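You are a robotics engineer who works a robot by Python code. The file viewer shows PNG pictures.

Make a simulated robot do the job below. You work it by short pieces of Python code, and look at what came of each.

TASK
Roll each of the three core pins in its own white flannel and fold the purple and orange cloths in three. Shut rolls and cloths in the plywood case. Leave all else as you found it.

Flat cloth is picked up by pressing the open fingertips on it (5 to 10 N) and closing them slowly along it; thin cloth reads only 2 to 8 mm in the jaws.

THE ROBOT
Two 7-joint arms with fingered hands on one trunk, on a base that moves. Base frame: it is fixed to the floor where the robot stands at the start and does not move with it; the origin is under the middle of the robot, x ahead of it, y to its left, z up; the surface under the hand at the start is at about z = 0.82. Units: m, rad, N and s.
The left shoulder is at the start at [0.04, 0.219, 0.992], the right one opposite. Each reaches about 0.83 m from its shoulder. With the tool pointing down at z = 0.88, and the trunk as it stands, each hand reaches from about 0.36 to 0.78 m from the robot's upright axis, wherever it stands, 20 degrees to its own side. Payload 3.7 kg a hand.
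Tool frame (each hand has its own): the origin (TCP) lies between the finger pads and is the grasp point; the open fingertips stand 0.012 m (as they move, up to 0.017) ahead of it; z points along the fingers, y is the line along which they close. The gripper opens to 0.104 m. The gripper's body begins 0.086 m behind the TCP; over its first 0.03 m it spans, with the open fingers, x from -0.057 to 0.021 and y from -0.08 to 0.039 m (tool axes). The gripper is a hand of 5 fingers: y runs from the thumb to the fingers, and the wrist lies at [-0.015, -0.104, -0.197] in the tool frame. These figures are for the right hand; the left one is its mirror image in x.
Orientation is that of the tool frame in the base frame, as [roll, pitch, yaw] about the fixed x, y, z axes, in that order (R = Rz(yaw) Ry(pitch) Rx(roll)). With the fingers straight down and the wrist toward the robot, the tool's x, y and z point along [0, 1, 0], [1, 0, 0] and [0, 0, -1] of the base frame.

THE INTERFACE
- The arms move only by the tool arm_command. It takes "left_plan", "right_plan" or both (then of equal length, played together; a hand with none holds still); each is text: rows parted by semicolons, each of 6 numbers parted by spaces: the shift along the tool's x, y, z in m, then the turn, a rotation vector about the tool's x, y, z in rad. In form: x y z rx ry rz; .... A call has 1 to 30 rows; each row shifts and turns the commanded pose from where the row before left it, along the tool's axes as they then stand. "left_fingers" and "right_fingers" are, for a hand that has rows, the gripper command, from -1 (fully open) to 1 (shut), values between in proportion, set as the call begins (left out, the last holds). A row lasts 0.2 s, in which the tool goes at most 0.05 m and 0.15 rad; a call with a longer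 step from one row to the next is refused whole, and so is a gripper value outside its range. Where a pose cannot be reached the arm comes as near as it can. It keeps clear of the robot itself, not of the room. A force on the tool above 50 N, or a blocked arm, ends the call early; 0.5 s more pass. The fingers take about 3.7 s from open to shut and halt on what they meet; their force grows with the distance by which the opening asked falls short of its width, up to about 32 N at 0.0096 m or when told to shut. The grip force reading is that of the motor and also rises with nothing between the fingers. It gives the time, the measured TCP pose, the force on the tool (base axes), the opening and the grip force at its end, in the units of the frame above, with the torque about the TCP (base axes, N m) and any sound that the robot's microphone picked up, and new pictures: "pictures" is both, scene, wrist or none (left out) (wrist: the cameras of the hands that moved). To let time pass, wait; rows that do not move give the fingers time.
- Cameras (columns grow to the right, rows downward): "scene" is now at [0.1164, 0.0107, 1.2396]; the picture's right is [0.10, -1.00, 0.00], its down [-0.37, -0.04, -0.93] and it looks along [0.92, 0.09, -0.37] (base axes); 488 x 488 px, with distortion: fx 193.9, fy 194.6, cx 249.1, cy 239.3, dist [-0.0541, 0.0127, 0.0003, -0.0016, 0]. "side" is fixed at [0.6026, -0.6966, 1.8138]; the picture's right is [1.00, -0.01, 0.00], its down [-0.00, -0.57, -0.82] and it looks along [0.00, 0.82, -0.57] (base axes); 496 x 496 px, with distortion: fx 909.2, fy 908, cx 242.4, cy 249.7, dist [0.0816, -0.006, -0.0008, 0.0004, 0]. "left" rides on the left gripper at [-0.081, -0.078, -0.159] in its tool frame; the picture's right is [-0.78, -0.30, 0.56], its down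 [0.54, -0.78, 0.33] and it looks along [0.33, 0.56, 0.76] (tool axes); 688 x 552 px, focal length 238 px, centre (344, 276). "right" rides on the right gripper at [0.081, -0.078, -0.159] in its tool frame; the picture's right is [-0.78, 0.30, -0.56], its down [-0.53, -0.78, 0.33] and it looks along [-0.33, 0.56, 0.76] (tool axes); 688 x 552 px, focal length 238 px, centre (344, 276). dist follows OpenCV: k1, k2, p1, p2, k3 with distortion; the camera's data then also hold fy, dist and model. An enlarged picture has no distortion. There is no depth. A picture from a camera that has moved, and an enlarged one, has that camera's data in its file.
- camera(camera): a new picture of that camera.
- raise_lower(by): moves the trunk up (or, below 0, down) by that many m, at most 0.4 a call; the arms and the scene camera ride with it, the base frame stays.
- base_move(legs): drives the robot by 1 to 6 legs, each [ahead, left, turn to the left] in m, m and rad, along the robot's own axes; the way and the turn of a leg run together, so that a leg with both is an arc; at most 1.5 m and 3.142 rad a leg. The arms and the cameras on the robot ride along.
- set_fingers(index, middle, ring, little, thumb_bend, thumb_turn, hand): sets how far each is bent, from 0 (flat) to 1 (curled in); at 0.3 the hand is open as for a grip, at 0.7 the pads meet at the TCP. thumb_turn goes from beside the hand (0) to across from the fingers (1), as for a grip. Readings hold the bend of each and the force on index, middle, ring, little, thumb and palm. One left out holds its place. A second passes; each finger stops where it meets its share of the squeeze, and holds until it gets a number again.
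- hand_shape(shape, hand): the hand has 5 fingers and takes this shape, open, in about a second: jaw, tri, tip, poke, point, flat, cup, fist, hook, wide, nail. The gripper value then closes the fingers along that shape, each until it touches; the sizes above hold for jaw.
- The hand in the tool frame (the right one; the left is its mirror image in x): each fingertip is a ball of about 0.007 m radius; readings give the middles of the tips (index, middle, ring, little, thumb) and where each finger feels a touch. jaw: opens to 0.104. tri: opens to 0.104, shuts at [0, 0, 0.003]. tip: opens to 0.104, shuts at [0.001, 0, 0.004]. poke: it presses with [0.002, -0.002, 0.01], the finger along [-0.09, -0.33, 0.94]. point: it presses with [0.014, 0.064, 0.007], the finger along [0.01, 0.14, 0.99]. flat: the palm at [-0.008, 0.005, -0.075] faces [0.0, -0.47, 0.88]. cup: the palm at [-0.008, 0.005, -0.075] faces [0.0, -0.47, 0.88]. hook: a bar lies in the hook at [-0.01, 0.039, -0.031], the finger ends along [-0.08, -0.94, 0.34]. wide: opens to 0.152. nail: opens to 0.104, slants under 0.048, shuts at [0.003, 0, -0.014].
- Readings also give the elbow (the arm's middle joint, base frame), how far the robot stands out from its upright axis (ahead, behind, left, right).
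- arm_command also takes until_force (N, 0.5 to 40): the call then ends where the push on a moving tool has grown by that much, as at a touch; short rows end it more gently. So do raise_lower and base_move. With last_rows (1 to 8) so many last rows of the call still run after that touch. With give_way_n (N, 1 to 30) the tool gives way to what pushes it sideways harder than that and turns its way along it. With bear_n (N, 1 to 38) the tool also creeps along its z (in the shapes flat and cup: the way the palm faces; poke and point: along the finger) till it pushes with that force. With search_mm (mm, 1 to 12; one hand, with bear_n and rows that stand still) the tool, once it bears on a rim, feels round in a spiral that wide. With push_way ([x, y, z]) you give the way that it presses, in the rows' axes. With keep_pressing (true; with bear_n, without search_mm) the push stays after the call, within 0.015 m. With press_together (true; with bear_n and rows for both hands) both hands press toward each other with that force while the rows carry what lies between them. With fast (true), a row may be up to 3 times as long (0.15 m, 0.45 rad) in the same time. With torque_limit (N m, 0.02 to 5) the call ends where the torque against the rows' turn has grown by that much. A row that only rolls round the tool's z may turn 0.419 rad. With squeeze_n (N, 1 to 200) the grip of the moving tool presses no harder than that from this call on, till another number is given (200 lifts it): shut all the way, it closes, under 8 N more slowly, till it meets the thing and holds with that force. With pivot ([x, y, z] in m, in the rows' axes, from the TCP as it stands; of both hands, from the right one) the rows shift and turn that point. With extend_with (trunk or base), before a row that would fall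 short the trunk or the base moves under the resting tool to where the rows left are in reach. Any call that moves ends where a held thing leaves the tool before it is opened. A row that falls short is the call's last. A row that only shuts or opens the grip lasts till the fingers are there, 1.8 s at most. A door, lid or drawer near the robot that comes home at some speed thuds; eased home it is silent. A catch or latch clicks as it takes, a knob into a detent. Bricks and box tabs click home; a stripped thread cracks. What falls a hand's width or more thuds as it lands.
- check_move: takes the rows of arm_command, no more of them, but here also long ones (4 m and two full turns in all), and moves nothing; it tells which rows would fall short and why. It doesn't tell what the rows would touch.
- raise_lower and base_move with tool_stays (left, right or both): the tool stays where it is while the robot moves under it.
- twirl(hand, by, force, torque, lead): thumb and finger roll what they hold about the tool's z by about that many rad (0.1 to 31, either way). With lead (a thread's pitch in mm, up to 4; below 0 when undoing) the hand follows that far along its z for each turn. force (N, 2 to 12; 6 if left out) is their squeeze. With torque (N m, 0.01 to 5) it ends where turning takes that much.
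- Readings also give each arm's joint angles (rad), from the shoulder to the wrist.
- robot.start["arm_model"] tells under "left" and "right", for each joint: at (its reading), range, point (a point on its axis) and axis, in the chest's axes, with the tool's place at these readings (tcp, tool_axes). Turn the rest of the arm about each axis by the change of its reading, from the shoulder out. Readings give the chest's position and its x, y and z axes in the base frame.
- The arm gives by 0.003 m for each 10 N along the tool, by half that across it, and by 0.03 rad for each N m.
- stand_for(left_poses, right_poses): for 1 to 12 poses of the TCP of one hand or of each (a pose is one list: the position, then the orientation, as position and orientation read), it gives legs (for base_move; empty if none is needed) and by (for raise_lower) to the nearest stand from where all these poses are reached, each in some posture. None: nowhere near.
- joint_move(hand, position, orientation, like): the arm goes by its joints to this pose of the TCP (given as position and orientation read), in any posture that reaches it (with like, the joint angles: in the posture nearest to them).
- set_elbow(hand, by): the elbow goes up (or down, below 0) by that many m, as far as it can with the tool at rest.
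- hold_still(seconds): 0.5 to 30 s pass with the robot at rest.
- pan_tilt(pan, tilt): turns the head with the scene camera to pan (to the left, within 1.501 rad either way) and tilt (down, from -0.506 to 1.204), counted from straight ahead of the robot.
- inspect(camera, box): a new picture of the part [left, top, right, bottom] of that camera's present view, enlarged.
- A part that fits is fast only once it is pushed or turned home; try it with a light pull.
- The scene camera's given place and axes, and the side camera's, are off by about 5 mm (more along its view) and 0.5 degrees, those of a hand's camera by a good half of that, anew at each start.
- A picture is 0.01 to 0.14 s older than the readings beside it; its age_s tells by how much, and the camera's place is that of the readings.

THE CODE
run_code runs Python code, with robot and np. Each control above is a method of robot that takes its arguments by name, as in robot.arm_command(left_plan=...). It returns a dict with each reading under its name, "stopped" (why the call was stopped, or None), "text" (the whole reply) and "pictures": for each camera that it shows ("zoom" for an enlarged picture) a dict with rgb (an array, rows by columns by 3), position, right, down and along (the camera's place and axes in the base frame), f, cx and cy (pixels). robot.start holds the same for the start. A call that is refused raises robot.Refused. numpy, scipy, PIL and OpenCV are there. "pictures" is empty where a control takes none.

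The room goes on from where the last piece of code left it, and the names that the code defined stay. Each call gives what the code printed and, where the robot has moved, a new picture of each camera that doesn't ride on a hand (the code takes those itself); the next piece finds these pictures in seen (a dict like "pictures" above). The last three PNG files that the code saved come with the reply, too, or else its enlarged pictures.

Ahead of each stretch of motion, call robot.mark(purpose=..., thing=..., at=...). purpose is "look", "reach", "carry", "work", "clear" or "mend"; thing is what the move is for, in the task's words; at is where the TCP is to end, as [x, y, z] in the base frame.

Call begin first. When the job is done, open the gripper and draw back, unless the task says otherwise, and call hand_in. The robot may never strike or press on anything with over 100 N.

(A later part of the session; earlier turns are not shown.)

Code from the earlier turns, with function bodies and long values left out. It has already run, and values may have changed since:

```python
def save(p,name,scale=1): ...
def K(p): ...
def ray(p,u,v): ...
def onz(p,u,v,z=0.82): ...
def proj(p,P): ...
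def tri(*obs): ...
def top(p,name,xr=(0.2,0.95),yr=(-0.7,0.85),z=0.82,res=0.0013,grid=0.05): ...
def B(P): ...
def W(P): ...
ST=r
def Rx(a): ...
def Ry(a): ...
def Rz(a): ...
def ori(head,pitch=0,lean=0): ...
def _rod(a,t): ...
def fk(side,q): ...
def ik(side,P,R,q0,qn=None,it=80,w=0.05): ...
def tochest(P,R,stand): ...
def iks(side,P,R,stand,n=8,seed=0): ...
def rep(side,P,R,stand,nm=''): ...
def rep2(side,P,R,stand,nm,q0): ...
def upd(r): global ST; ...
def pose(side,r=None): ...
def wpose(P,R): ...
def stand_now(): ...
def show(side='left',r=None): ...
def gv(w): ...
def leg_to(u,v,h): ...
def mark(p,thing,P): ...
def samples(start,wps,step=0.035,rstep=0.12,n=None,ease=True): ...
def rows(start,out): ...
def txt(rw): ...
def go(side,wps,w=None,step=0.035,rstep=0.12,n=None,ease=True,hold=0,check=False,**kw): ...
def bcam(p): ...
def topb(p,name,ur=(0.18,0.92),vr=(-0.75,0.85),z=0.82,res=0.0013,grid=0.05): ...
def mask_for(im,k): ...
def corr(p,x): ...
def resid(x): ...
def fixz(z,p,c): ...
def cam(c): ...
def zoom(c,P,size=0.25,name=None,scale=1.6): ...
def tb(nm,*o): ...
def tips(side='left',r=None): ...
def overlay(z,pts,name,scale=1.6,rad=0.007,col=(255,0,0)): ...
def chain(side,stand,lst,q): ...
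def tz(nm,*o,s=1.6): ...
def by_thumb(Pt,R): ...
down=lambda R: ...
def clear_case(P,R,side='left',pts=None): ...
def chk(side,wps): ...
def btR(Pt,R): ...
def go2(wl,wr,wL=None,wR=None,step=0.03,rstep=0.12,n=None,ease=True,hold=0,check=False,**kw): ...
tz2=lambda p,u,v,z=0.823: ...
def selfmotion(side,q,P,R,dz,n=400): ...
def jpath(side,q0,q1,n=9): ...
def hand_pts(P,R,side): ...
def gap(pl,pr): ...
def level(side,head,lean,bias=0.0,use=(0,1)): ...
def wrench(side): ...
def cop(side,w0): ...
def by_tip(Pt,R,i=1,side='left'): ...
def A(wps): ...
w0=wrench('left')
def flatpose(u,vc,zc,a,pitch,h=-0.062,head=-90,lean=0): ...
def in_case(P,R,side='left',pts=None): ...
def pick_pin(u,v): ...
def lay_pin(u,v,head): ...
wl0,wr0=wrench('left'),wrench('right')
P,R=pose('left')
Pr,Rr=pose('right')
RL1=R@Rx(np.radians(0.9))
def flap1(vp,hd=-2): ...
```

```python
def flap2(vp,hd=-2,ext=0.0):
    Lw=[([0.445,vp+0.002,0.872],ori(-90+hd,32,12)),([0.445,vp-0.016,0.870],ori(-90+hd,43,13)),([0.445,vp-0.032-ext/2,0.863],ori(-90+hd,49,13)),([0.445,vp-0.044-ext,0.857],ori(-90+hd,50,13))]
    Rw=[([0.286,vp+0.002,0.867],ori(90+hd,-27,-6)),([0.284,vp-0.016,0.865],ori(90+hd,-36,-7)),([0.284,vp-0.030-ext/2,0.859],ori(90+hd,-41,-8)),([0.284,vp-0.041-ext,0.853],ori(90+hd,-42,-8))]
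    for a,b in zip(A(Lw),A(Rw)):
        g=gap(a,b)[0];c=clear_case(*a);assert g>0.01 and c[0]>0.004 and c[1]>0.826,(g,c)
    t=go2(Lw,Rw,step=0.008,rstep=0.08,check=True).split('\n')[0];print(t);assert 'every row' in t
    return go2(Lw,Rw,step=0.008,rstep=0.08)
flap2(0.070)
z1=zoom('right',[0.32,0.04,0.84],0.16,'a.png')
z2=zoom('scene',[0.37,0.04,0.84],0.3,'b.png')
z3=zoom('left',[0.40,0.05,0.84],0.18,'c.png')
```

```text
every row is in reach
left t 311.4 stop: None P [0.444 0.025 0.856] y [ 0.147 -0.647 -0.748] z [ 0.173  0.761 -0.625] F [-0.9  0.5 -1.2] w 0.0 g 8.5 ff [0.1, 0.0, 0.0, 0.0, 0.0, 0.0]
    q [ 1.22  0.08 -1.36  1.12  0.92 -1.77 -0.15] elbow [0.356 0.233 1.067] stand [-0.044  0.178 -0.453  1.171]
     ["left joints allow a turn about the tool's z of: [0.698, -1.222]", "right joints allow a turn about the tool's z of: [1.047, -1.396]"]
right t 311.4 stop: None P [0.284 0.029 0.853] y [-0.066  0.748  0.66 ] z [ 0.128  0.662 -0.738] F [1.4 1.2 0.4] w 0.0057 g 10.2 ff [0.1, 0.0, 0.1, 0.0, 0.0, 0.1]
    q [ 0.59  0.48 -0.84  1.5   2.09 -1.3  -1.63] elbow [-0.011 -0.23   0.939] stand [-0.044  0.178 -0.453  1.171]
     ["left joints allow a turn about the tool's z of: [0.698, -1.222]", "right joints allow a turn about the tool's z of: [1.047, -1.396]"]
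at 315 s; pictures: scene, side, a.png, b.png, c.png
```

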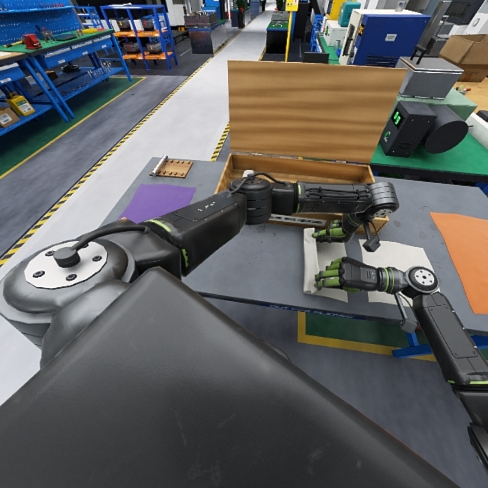

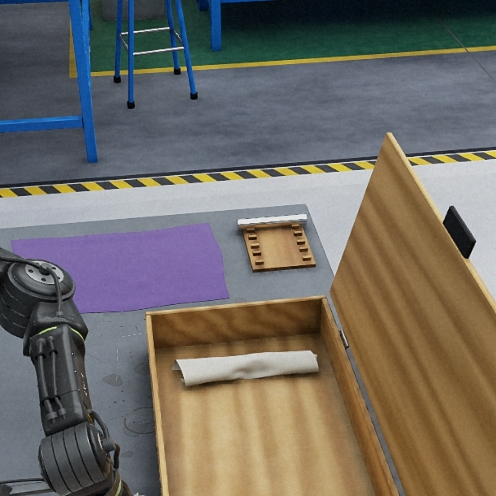

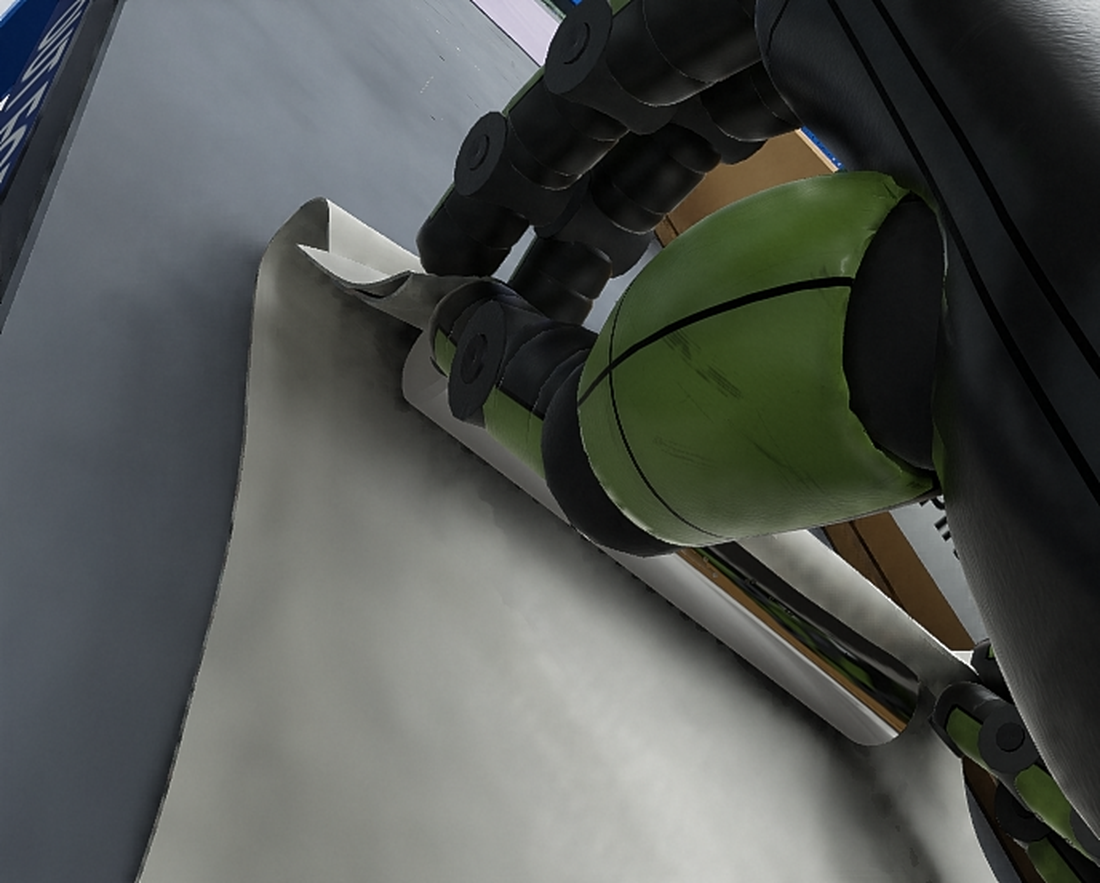

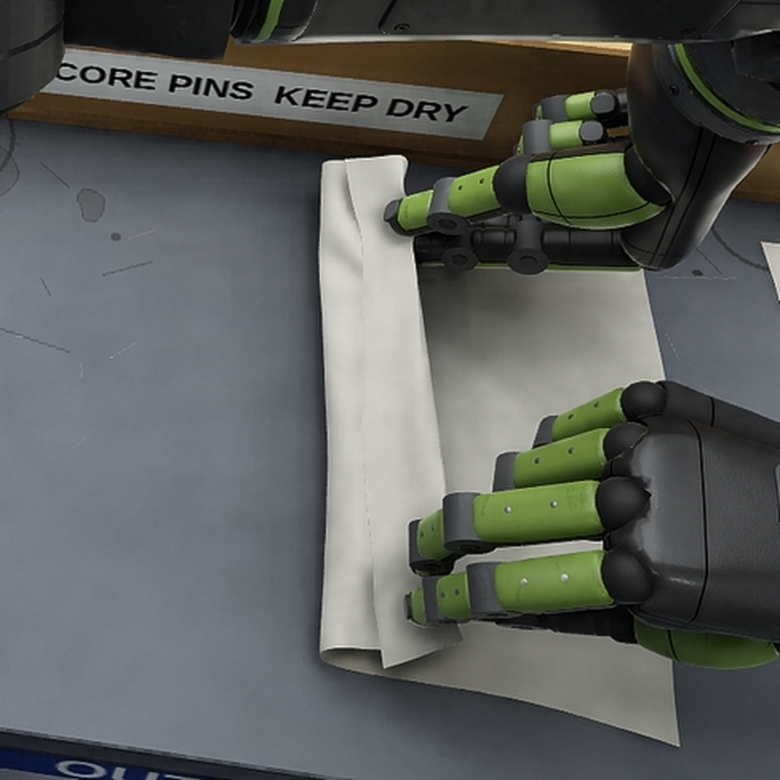

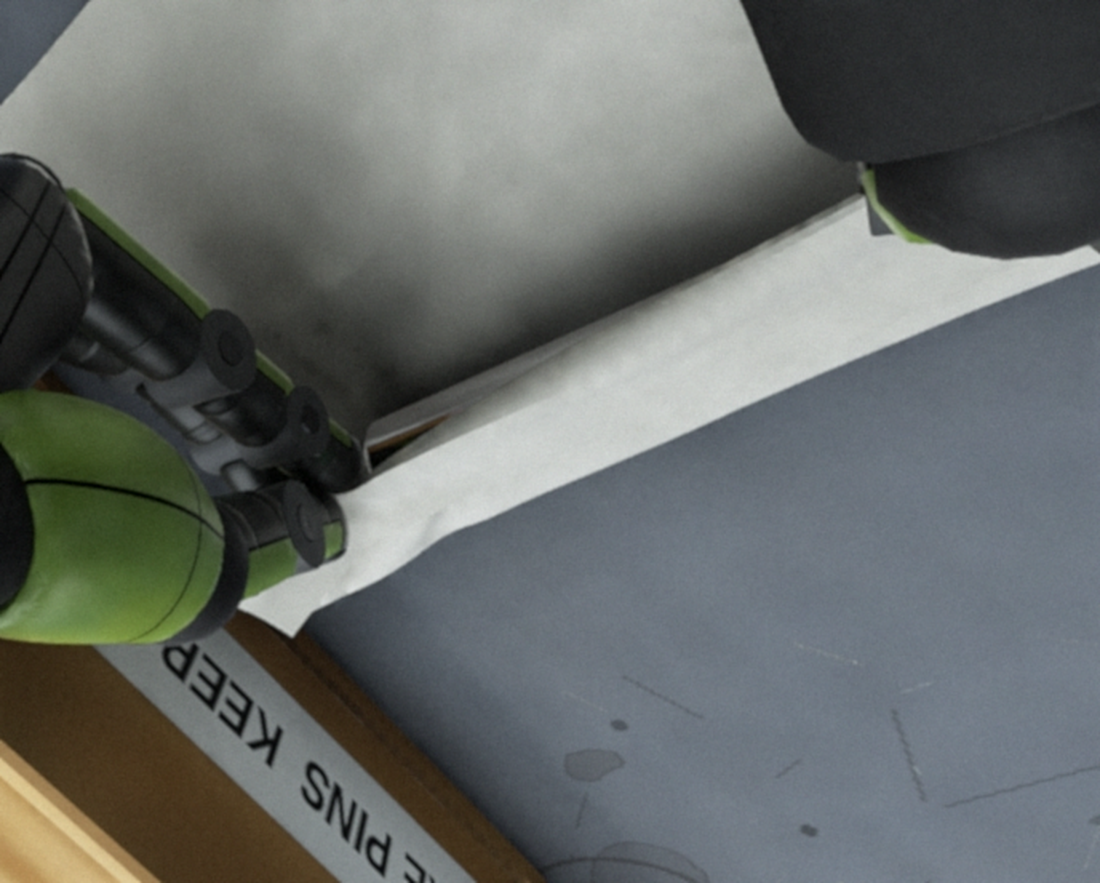

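```python
for nm,(x,y),zz in [('back near',(323,600),0.84),('back mid',(327,450),0.84),('back far',(319,250),0.84),('front mid',(445,470),0.848),('front far',(422,290),0.85)]:
    print(nm,B(onz(z2,x/1.6,y/1.6,zz)).round(3))
Lw=[([0.445,0.012,0.8555],ori(-92,49,13))];Rw=[([0.284,0.019,0.851],ori(88,-42,-8))]
print(clear_case(*A(Lw)[0]),clear_case(*A(Rw)[0],'right'))
go2(Lw,Rw,n=3,ease=False)
mark('clear','second white flannel (flap)',[0.445,0.009,0.865])
go2([([0.445,0.009,0.864],ori(-92,47,13))],[([0.284,0.016,0.859],ori(88,-41,-8))],wL=0.03,wR=0.03,n=4,ease=False)
z1=zoom('right',[0.32,0.03,0.84],0.16,'a.png')
z2=zoom('scene',[0.37,0.03,0.84],0.3,'b.png')
z3=zoom('left',[0.40,0.04,0.84],0.18,'c.png')
```

```text
back near [0.279 0.066 0.84 ]
back mid [0.341 0.063 0.84 ]
back far [0.435 0.065 0.84 ]
front mid [0.334 0.022 0.848]
front far [0.414 0.027 0.85 ]
(0.0085, 0.8272) (0.1698, 0.8265)
left t 315.8 stop: None P [0.445 0.011 0.856] y [ 0.143 -0.663 -0.735] z [ 0.179  0.748 -0.64 ] F [-0.5  0.5 -1.2] w 0.0 g 9.7 ff [0.0, 0.0, 0.0, 0.1, 0.1, 0.1]
    q [ 1.23  0.04 -1.35  1.07  0.92 -1.75 -0.17] elbow [0.352 0.223 1.069] stand [-0.044  0.178 -0.453  1.171]
     ["left joints allow a turn about the tool's z of: [0.698, -1.222]", "right joints allow a turn about the tool's z of: [1.047, -1.396]"]
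right t 315.8 stop: None P [0.284 0.018 0.851] y [-0.07   0.743  0.665] z [ 0.126  0.668 -0.733] F [1.  1.2 0.2] w 0.0057 g 10.0 ff [0.0, 0.0, 0.0, 0.0, 0.0, 0.0]
    q [ 0.59  0.48 -0.82  1.46  2.11 -1.33 -1.65] elbow [-0.01  -0.231  0.94 ] stand [-0.044  0.178 -0.453  1.171]
     ["left joints allow a turn about the tool's z of: [0.698, -1.222]", "right joints allow a turn about the tool's z of: [1.047, -1.396]"]
left t 318.0 stop: None P [0.447 0.011 0.864] y [ 0.148 -0.684 -0.715] z [ 0.179  0.729 -0.661] F [ 1.3  0.4 -1.1] w 0.0304 g 0.1 ff [0.0, 0.1, 0.1, 0.0, 0.0, 0.1]
    q [ 1.23  0.06 -1.33  1.12  0.92 -1.75 -0.15] elbow [0.356 0.229 1.071] stand [-0.044  0.178 -0.453  1.171]
     ["left joints allow a turn about the tool's z of: [0.698, -1.396]", "right joints allow a turn about the tool's z of: [1.047, -1.396]"]
right t 318.0 stop: None P [0.283 0.018 0.858] y [-0.065  0.757  0.65 ] z [ 0.128  0.653 -0.747] F [-0.8  1.   0.4] w 0.0313 g 0.0 ff [0.1, 0.1, 0.0, 0.0, 0.0, 0.0]
    q [ 0.6   0.5  -0.82  1.5   2.1  -1.32 -1.61] elbow [-0.012 -0.235  0.943] stand [-0.044  0.178 -0.453  1.171]
     ["left joints allow a turn about the tool's z of: [0.698, -1.396]", "right joints allow a turn about the tool's z of: [1.047, -1.396]"]
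at 318 s; pictures: scene, side, a.png, b.png, c.png
```

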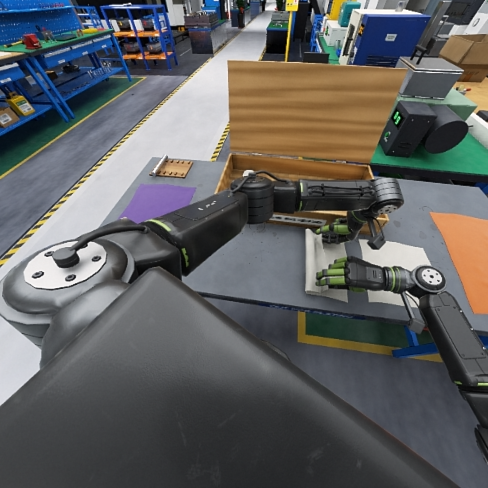

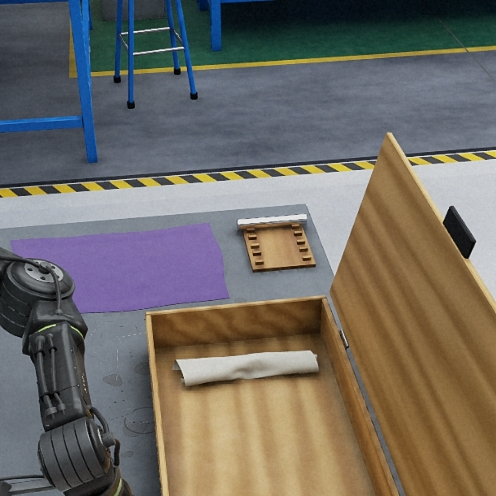

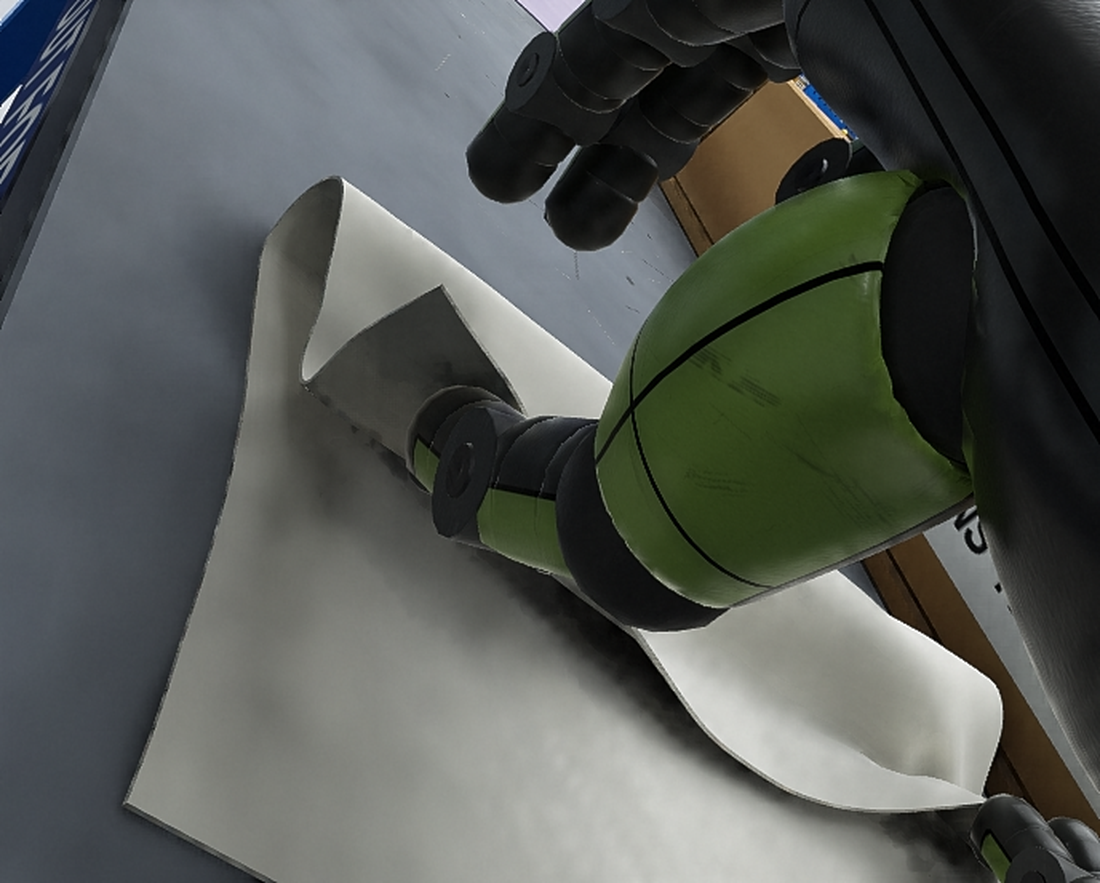

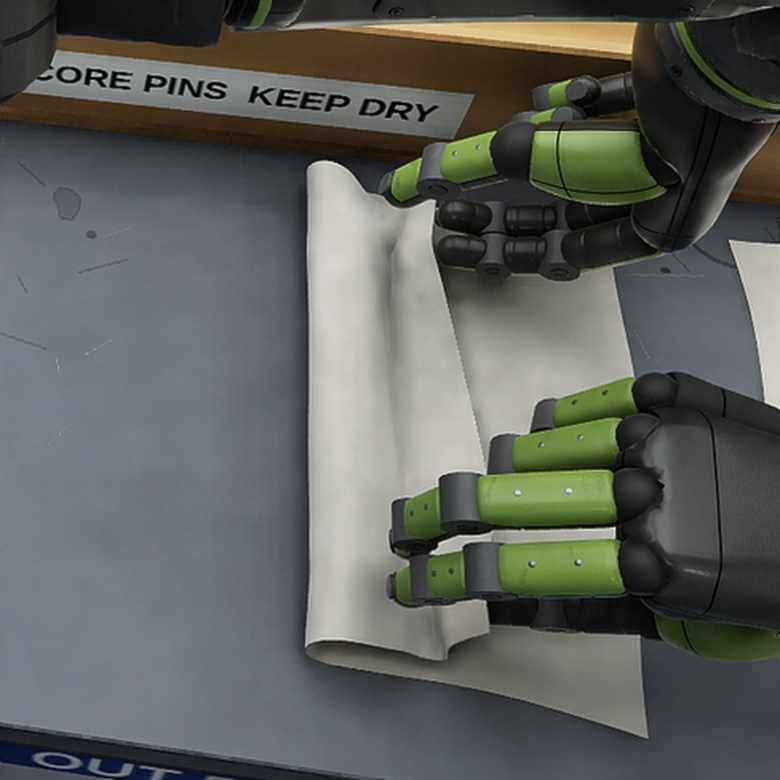

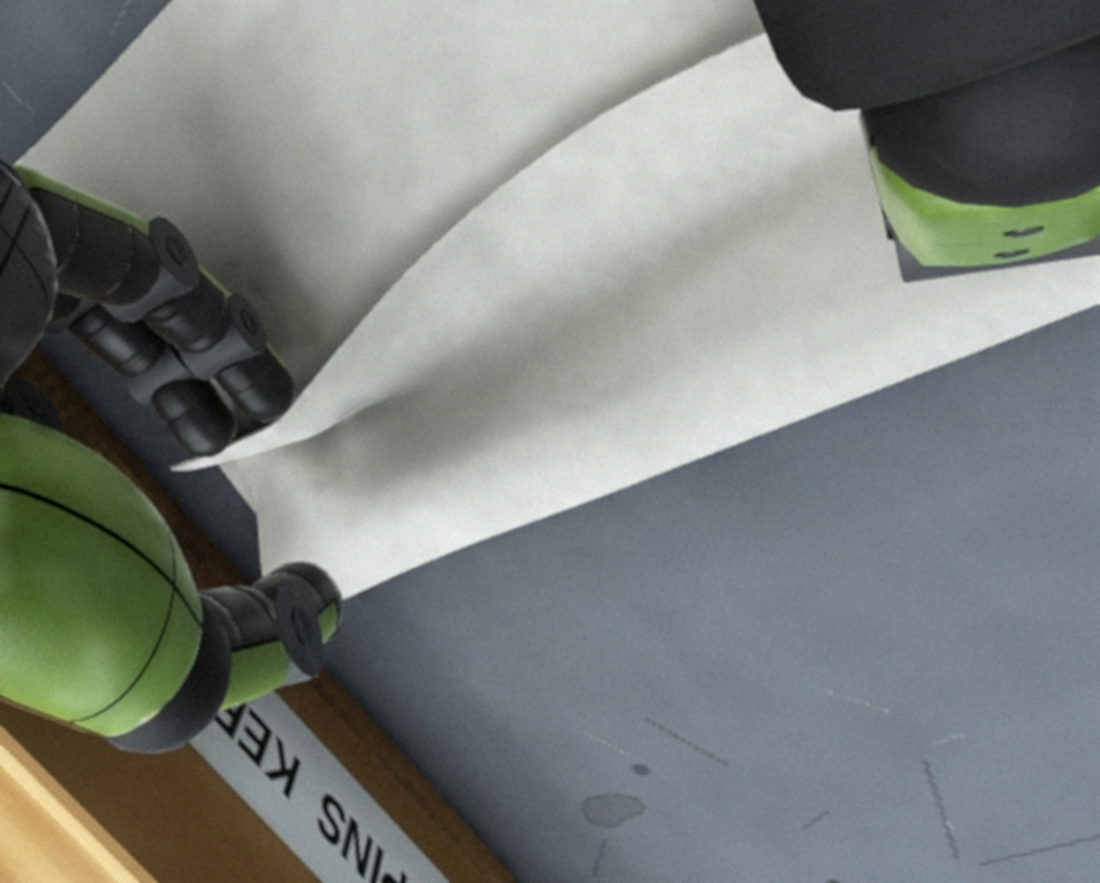

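```python
def away(vp,hd=-2):
    Lw=A([([0.444,vp-0.058,0.869],ori(-90+hd,45,13)),([0.435,vp-0.062,0.895],ori(-90+hd,36,11)),([0.39,vp-0.01,0.905],ori(-90+hd,8,3)),([0.364,vp+0.066,0.875],ori(-90+hd,-22,0))])
    Rw=A([([0.283,vp-0.05,0.863],ori(90+hd,-40,-8)),([0.268,vp-0.08,0.885],ori(78,-34,-5)),([0.245,vp-0.125,0.90],ori(58,-25,0)),([0.232,vp-0.16,0.90],ori(45,-20,0))])
    sl=samples(pose('left'),Lw,n=18);sr=samples(pose('right'),Rw,n=18)
    print([gap(a,b)[0] for a,b in zip(sl,sr)]);print([clear_case(*a) for a in sl])
    assert min(gap(a,b)[0] for a,b in zip(sl,sr))>0.01
    t=go2(Lw,Rw,n=18,check=True).split('\n')[0];print(t);assert 'every row' in t
    mark('reach','core pin in its white flannel (roll)',[0.361,vp+0.062,0.79])
    go2(Lw,Rw,n=18,wL=0.06)
    upd(robot.hand_shape(shape='flat',hand='left'))
away(0.046)
z1=zoom('right',[0.36,0.03,0.84],0.22,'a.png')
z2=zoom('scene',[0.37,0.03,0.84],0.3,'b.png')
```

```text
[0.046, 0.049, 0.064, 0.072, 0.073, 0.074, 0.071, 0.074, 0.081, 0.089, 0.092, 0.099, 0.109, 0.124, 0.142, 0.161, 0.176, 0.183]
[(0.0084, 0.8379), (0.0107, 0.8432), (0.016, 0.8589), (0.0256, 0.87), (0.0329, 0.8741), (0.0407, 0.8777), (0.0485, 0.8809), (0.056, 0.8837), (0.0628, 0.886), (0.0685, 0.888), (0.0728, 0.8893), (0.0758, 0.8885), (0.0776, 0.885), (0.0784, 0.8783), (0.0794, 0.871), (0.0809, 0.8638), (0.0826, 0.8584), (0.0838, 0.8557)]
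every row is in reach
left t 322.0 stop: None P [0.363 0.113 0.875] y [-0.034 -0.925  0.378] z [-0.013 -0.378 -0.926] F [-0.4  0.7  0.6] w 0.0595 g 0.1 ff [0.0, 0.0, 0.1, 0.0, 0.0, 0.0]
    q [ 0.4   1.   -0.7   2.08  1.5  -0.7  -0.58] elbow [0.274 0.556 1.01 ] stand [-0.044  0.178 -0.453  1.171]
     ["left joints allow a turn about the tool's z of: [3.142, -1.92]", "right joints allow a turn about the tool's z of: [1.92, -3.142]"]
right t 322.0 stop: None P [ 0.232 -0.114  0.9  ] y [0.665 0.665 0.341] z [ 0.244  0.238 -0.94 ] F [0.2 1.4 0.3] w 0.0313 g 0.1 ff [0.1, 0.0, 0.1, 0.1, 0.0, 0.0]
    q [ 0.5   1.14 -0.75  2.13  1.69 -0.72 -0.68] elbow [-0.157 -0.325  1.052] stand [-0.044  0.178 -0.453  1.171]
     ["left joints allow a turn about the tool's z of: [3.142, -1.92]", "right joints allow a turn about the tool's z of: [1.92, -3.142]"]
at 323 s; pictures: scene, side, a.png, b.png
```

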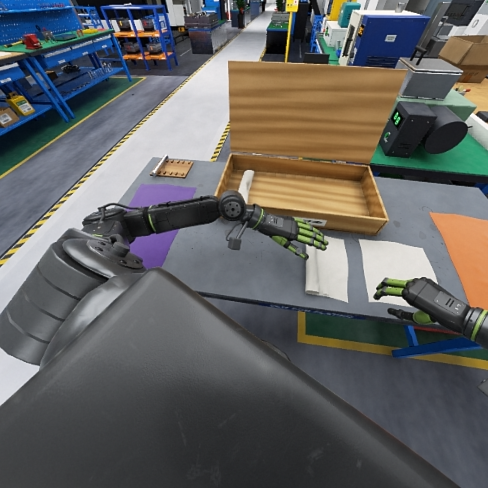

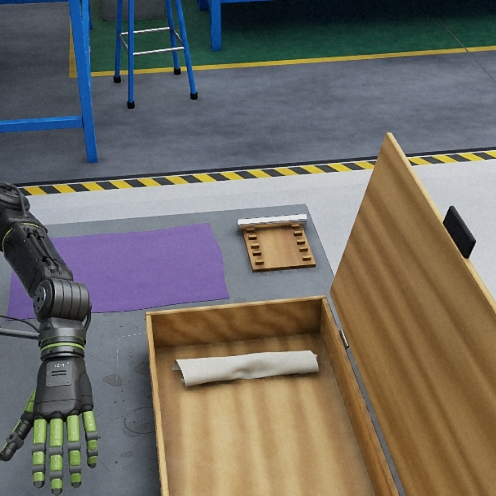

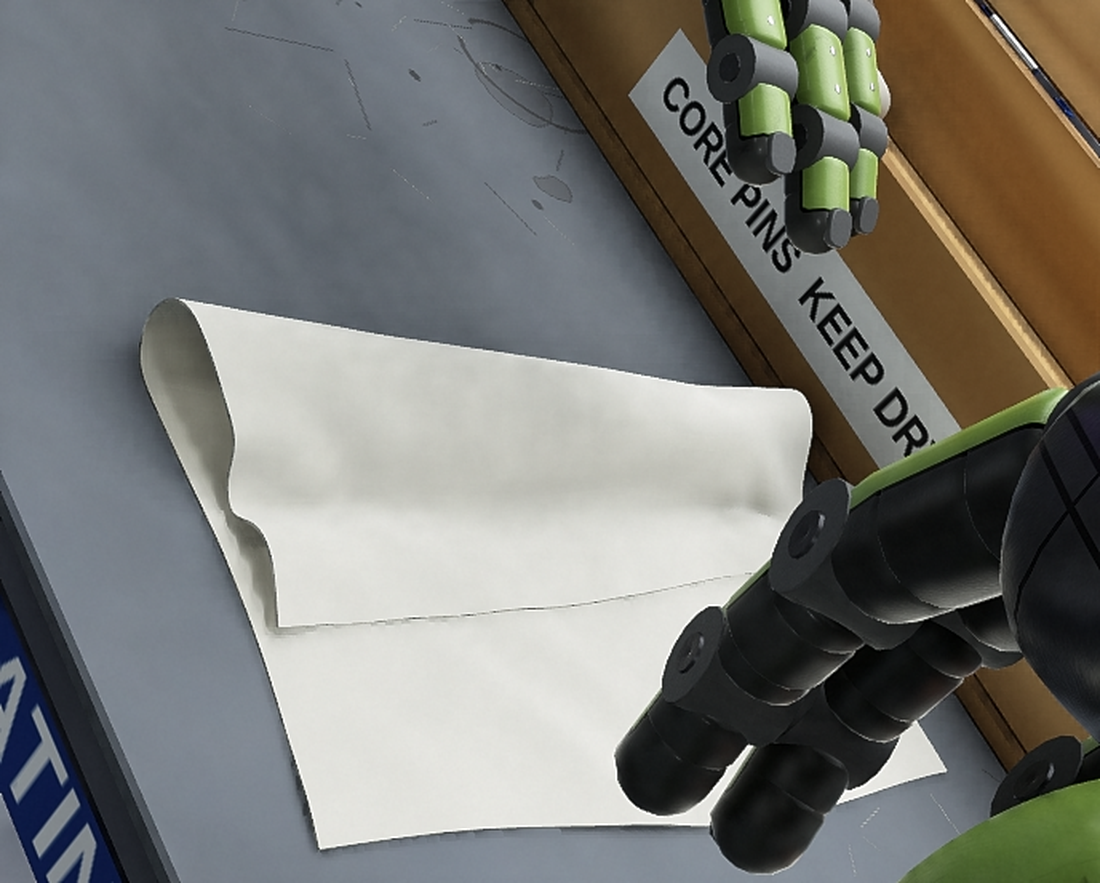

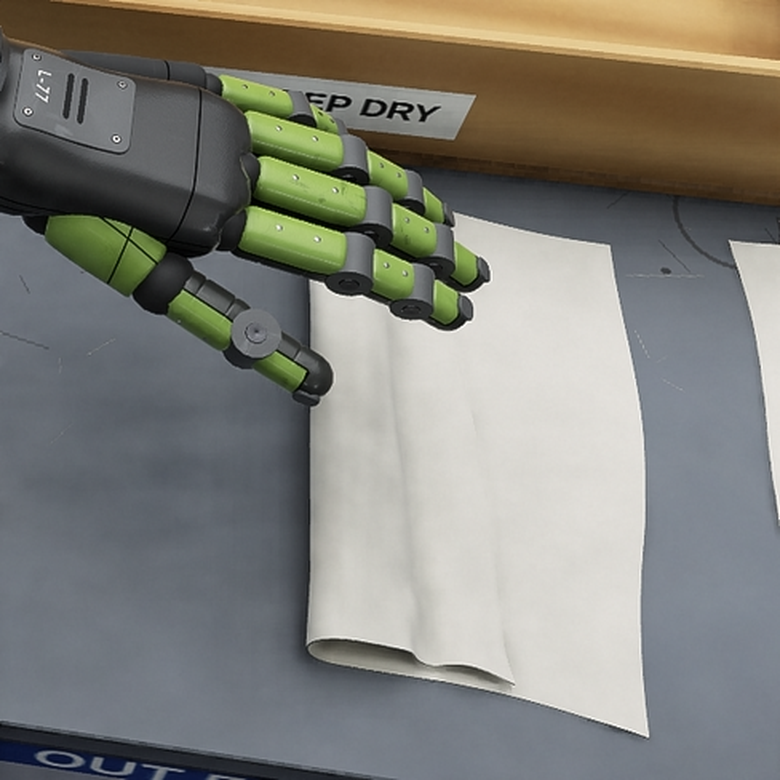

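```python
for nm,(x,y),zz in [('back near',(309,600),0.838),('back',(310,450),0.838),('back',(310,300),0.838),('crease',(412,560),0.83),('crease',(398,400),0.83),('edge',(503,600),0.826),('edge',(480,430),0.826),('front',(643,640),0.823),('front',(645,470),0.823),('front',(610,246),0.823)]:
    print(nm,B(onz(z2,x/1.6,y/1.6,zz)).round(3))
```

```text
back near [0.278 0.061 0.838]
back [0.34  0.06  0.838]
back [0.411 0.059 0.838]
crease [0.303 0.021 0.83 ]
crease [0.372 0.022 0.83 ]
edge [ 0.294 -0.013  0.826]
edge [ 0.366 -0.011  0.826]
front [ 0.287 -0.064  0.823]
front [ 0.359 -0.075  0.823]
front [ 0.469 -0.075  0.823]
at 323 s; pictures: none, as the robot has not moved
```

```python
def roll_start(vp,head):
    global w0
    Rf=ori(head,-22,0)
    go('left',[([0.361,vp+0.061,0.803],Rf)],step=0.018)
    w0=wrench('left')
    go('left',[([0.361,vp+0.061,0.785],Rf)],n=5,ease=False,until_force=2.5)
    P,_=pose('left')
    mark('work','core pin in its white flannel (roll)',P+[0,-0.24,0])
    go('left',[(P+[0,-0.06,-0.002],Rf)],n=10,bear_n=4,push_way=down(Rf))
    print(tips('left'),cop('left',w0))
roll_start(0.046,-90.5)
z1=zoom('right',[0.36,0.01,0.84],0.22,'a.png')
z2=zoom('scene',[0.37,0.01,0.84],0.3,'b.png')
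```

```text
left t 324.6 stop: None P [0.361 0.107 0.803] y [-0.008 -0.927  0.376] z [-0.009 -0.376 -0.927] F [-0.5  0.6  0.5] w 0.096 g 0.1 ff [0.1, 0.0, 0.1, 0.0, 0.0, 0.1]
    q [ 0.31  0.91 -0.76  1.94  1.47 -0.59 -0.73] elbow [0.257 0.544 0.98 ] stand [-0.044  0.178 -0.453  1.171]
     ["left joints allow a turn about the tool's z of: [4.189, -2.094]"]
left t 326.4 stop: stopped in row 5 (left hand): the force on the tool changed by as much as was asked; the commanded pose now lies on the row's line, as far along as the tool got P [0.361 0.107 0.789] y [-0.008 -0.925  0.38 ] z [-0.006 -0.38  -0.925] F [-0.6  0.1  2.6] w 0.0 g 0.1 ff [0.1, 0.0, 0.0, 0.0, 0.0, 0.0]
    q [ 0.29  0.89 -0.77  1.9   1.49 -0.58 -0.79] elbow [0.254 0.542 0.975] stand [-0.044  0.178 -0.453  1.171]
     ["left joints allow a turn about the tool's z of: [4.189, -1.92]", "stopped in row 5 (left hand): the force on the tool changed by as much as was asked; the commanded pose now lies on the row's line, as far along as the tool got"]
left t 329.3 stop: None P [0.361 0.046 0.789] y [-0.007 -0.927  0.376] z [-0.005 -0.376 -0.927] F [-0.5  0.8  4.3] w 0.0 g 0.0 ff [0.0, 0.0, 0.1, 0.0, 0.3, 0.1]
    q [ 0.39  0.72 -0.83  1.83  1.28 -0.63 -0.61] elbow [0.266 0.49  0.947] stand [-0.044  0.178 -0.453  1.171]
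     ["left joints allow a turn about the tool's z of: [4.363, -1.571]"]
[[ 0.349 -0.034  0.849]
 [ 0.37  -0.045  0.846]
 [ 0.392 -0.035  0.846]
 [ 0.416 -0.01   0.85 ]
 [ 0.32   0.012  0.855]] ('F', array([0. , 0.2, 3.8]), 'cop(tool x,y)', array([-0.039,  0.03 ]))
at 331 s; pictures: scene, side, a.png, b.png
```

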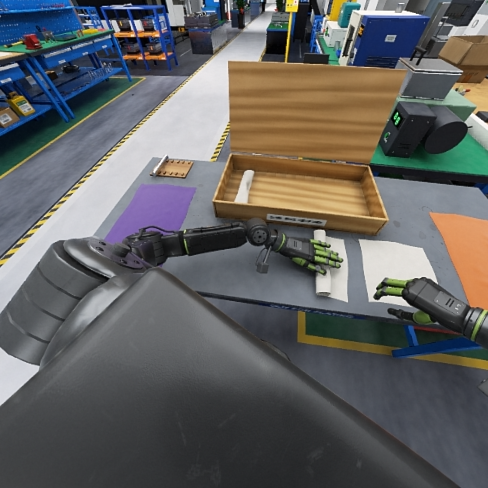

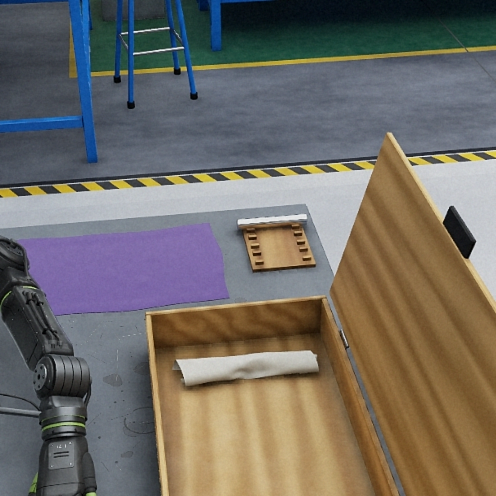

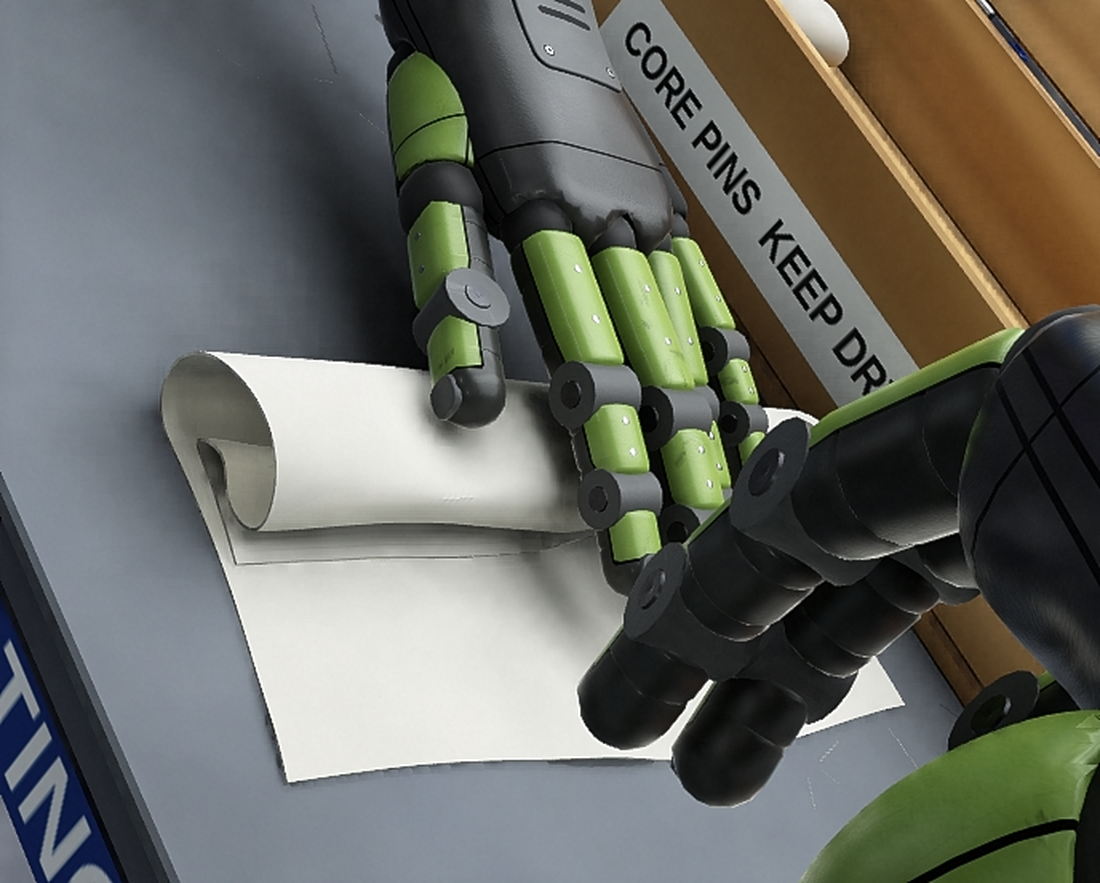

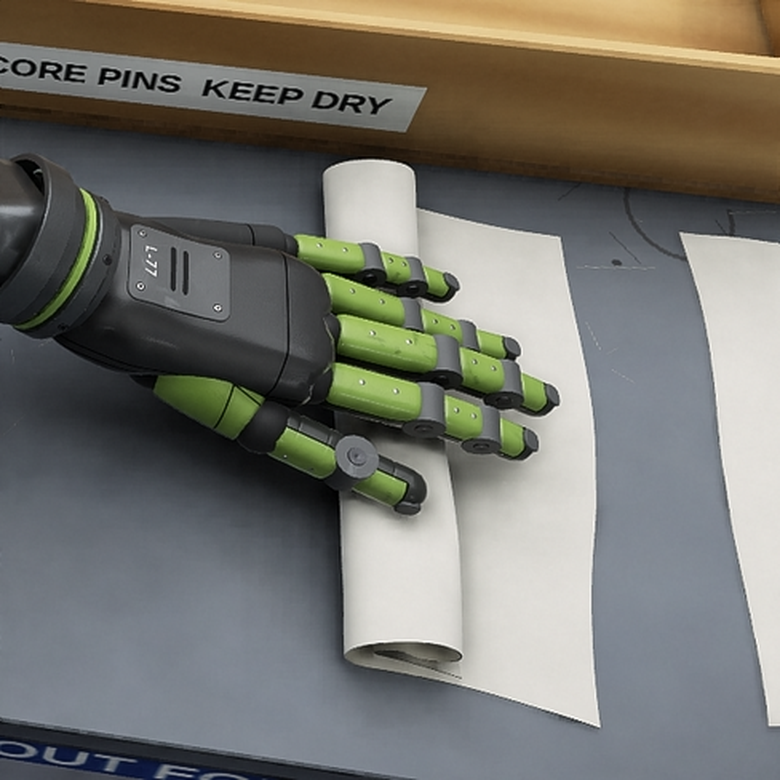

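```python
def roll_on(vc,D,head=-90.5,dh=0.0,n=22):
    wp=[flatpose(0.361,vc-d,0.848+0.035*d,0.0265-d,max(-22-d*110,-26.5-(d-0.04)*45),head=head+dh*d/D) for d in np.linspace(D/4,D,4)]
    print([w[0].round(3) for w in wp])
    go('left',wp,n=n,bear_n=4,push_way=down(ori(head,-25.5,0)))
    print(tips('left'),cop('left',w0))
roll_on(0.013,0.066,n=18,dh=-2)
z1=zoom('right',[0.34,-0.04,0.84],0.22,'a.png')
z2=zoom('scene',[0.37,-0.04,0.84],0.3,'b.png')
```

```text
[array([0.361, 0.011, 0.787]), array([ 0.361, -0.024,  0.787]), array([ 0.36 , -0.058,  0.787]), array([ 0.359, -0.092,  0.788])]
left t 335.5 stop: None P [ 0.36  -0.093  0.789] y [-0.039 -0.892  0.451] z [-0.021 -0.45  -0.893] F [0.3 0.6 3.9] w 0.0 g 0.0 ff [0.0, 0.1, 0.1, 0.0, 0.0, 0.1]
    q [ 0.57  0.34 -0.92  1.49  1.23 -0.61 -0.67] elbow [0.28  0.366 0.922] stand [-0.044  0.178 -0.453  1.171]
     ["left joints allow a turn about the tool's z of: [2.793, -1.047]"]
[[ 0.346 -0.167  0.855]
 [ 0.367 -0.179  0.854]
 [ 0.389 -0.17   0.85 ]
 [ 0.413 -0.147  0.855]
 [ 0.322 -0.121  0.857]] ('F', array([ 0.8, -0. ,  3.4]), 'cop(tool x,y)', array([-0.037, -0.035]))
at 336 s; pictures: scene, side, a.png, b.png
```

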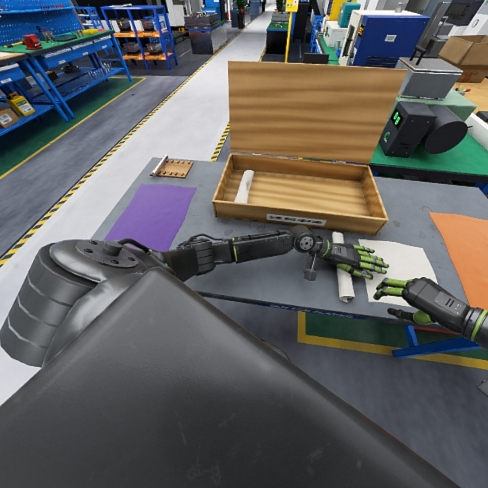

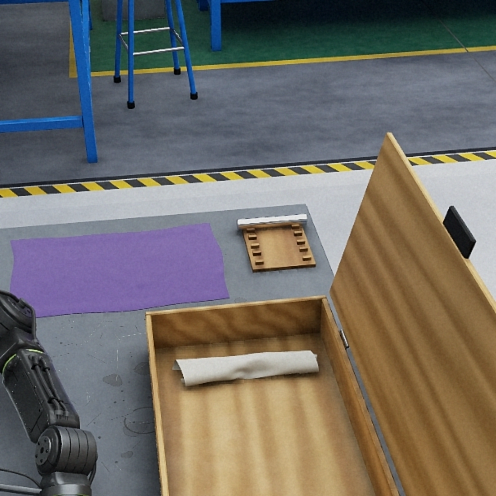

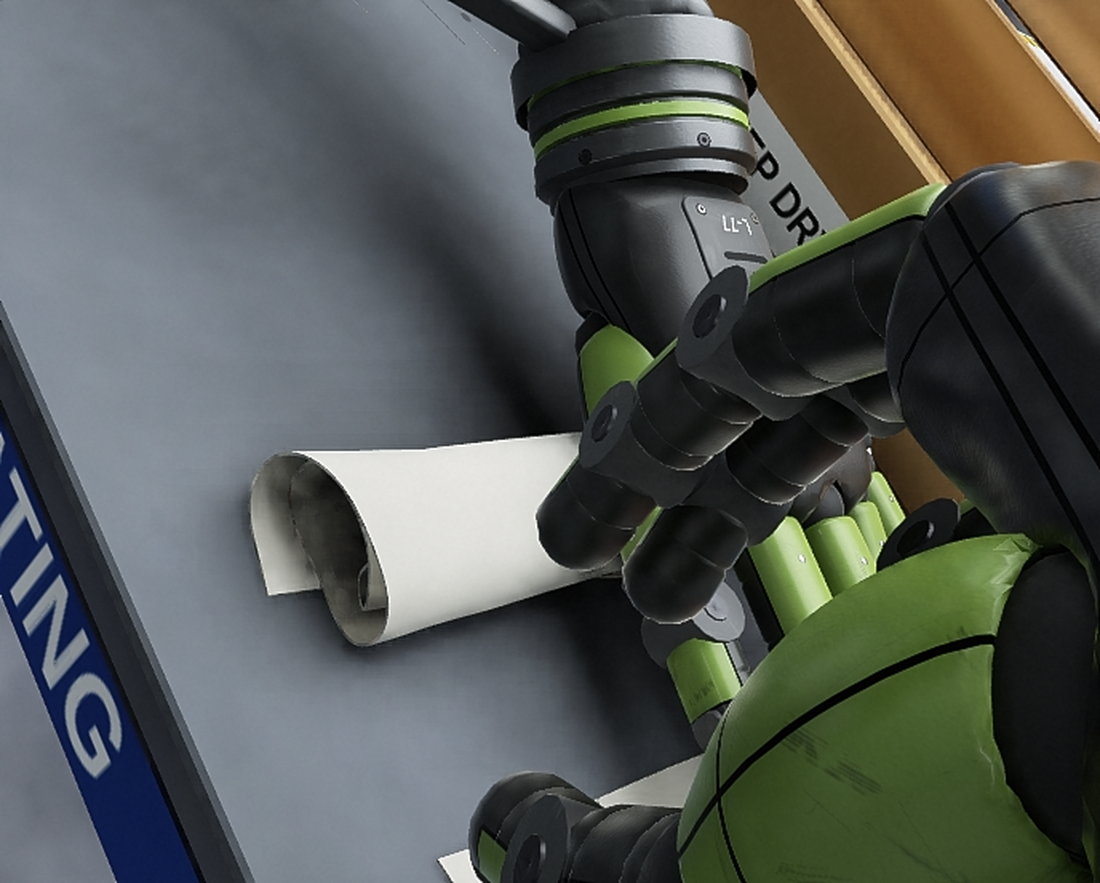

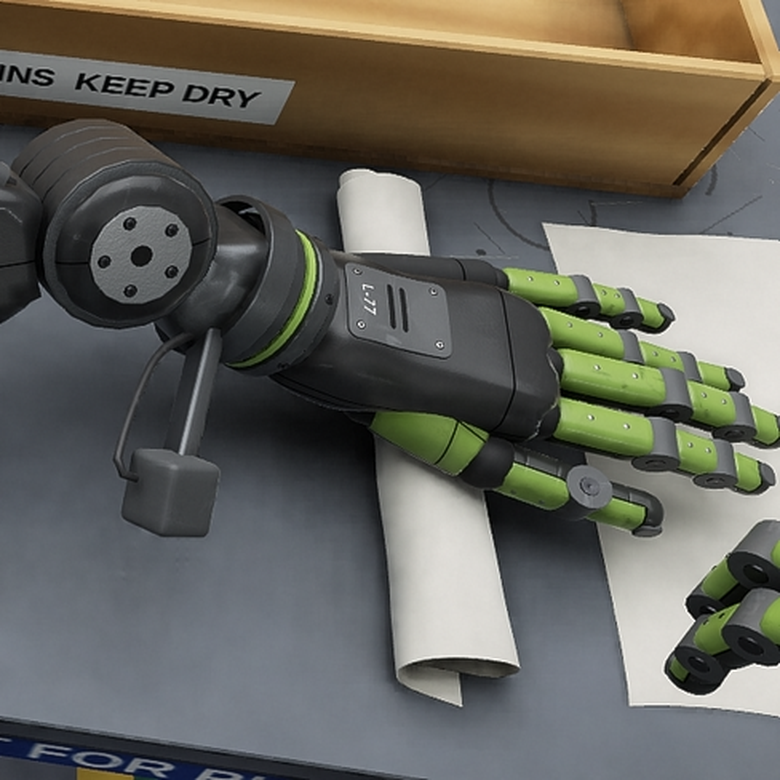

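```python
P,R=pose('left')
go('left',[(P+[0,-0.018,0],R)],n=3,ease=False,bear_n=4,push_way=down(R))
P,R=pose('left')
wp=[(P+[0,0.002,0.022],R),([0.364,-0.085,0.86],ori(-91,-12,0)),([0.37,-0.064,0.888],ori(-89,-1,0))]
mark('reach','second roll',[0.37,-0.064,0.838])
go('left',wp,step=0.025)
upd(robot.hand_shape(shape='tri',hand='left'));show('left')
z1=zoom('right',[0.35,-0.06,0.84],0.22,'a.png')
z2=zoom('scene',[0.37,-0.06,0.84],0.28,'b.png')
z3=zoom('left',[0.37,-0.06,0.84],0.26,'c.png')
```

```text
left t 336.9 stop: None P [ 0.36  -0.11   0.788] y [-0.039 -0.892  0.451] z [-0.02  -0.45  -0.893] F [-1.   0.7  2.5] w 0.0 g 0.0 ff [0.0, 0.0, 0.1, 0.0, 0.1, 0.0]
    q [ 0.59  0.29 -0.92  1.44  1.22 -0.61 -0.67] elbow [0.28  0.347 0.923] stand [-0.044  0.178 -0.453  1.171]
     ["left joints allow a turn about the tool's z of: [2.618, -0.873]"]
left t 338.9 stop: None P [ 0.37  -0.064  0.888] y [ 0.023 -0.999  0.025] z [ 0.008 -0.024 -1.   ] F [ 0.   0.2 -0.2] w 0.0 g 0.0 ff [0.1, 0.1, 0.1, 0.0, 0.1, 0.0]
    q [ 0.9   0.3  -0.95  1.67  0.96 -1.27 -0.06] elbow [0.34  0.322 0.988] stand [-0.044  0.178 -0.453  1.171]
     ["left joints allow a turn about the tool's z of: [2.094, -1.571]"]
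left t 339.8 stop: None P [ 0.37  -0.063  0.888] y [ 0.023 -0.999  0.025] z [ 0.008 -0.024 -1.   ] F [-0.   0.4 -0.2] w 0.1001 g 0.1 ff [0.1, 0.0, 0.0, 0.1, 0.1, 0.1]
    q [ 0.89  0.3  -0.95  1.67  0.96 -1.27 -0.06] elbow [0.34  0.323 0.988] stand [-0.044  0.178 -0.453  1.171]
at 340 s; pictures: scene, side, a.png, b.png, c.png
```

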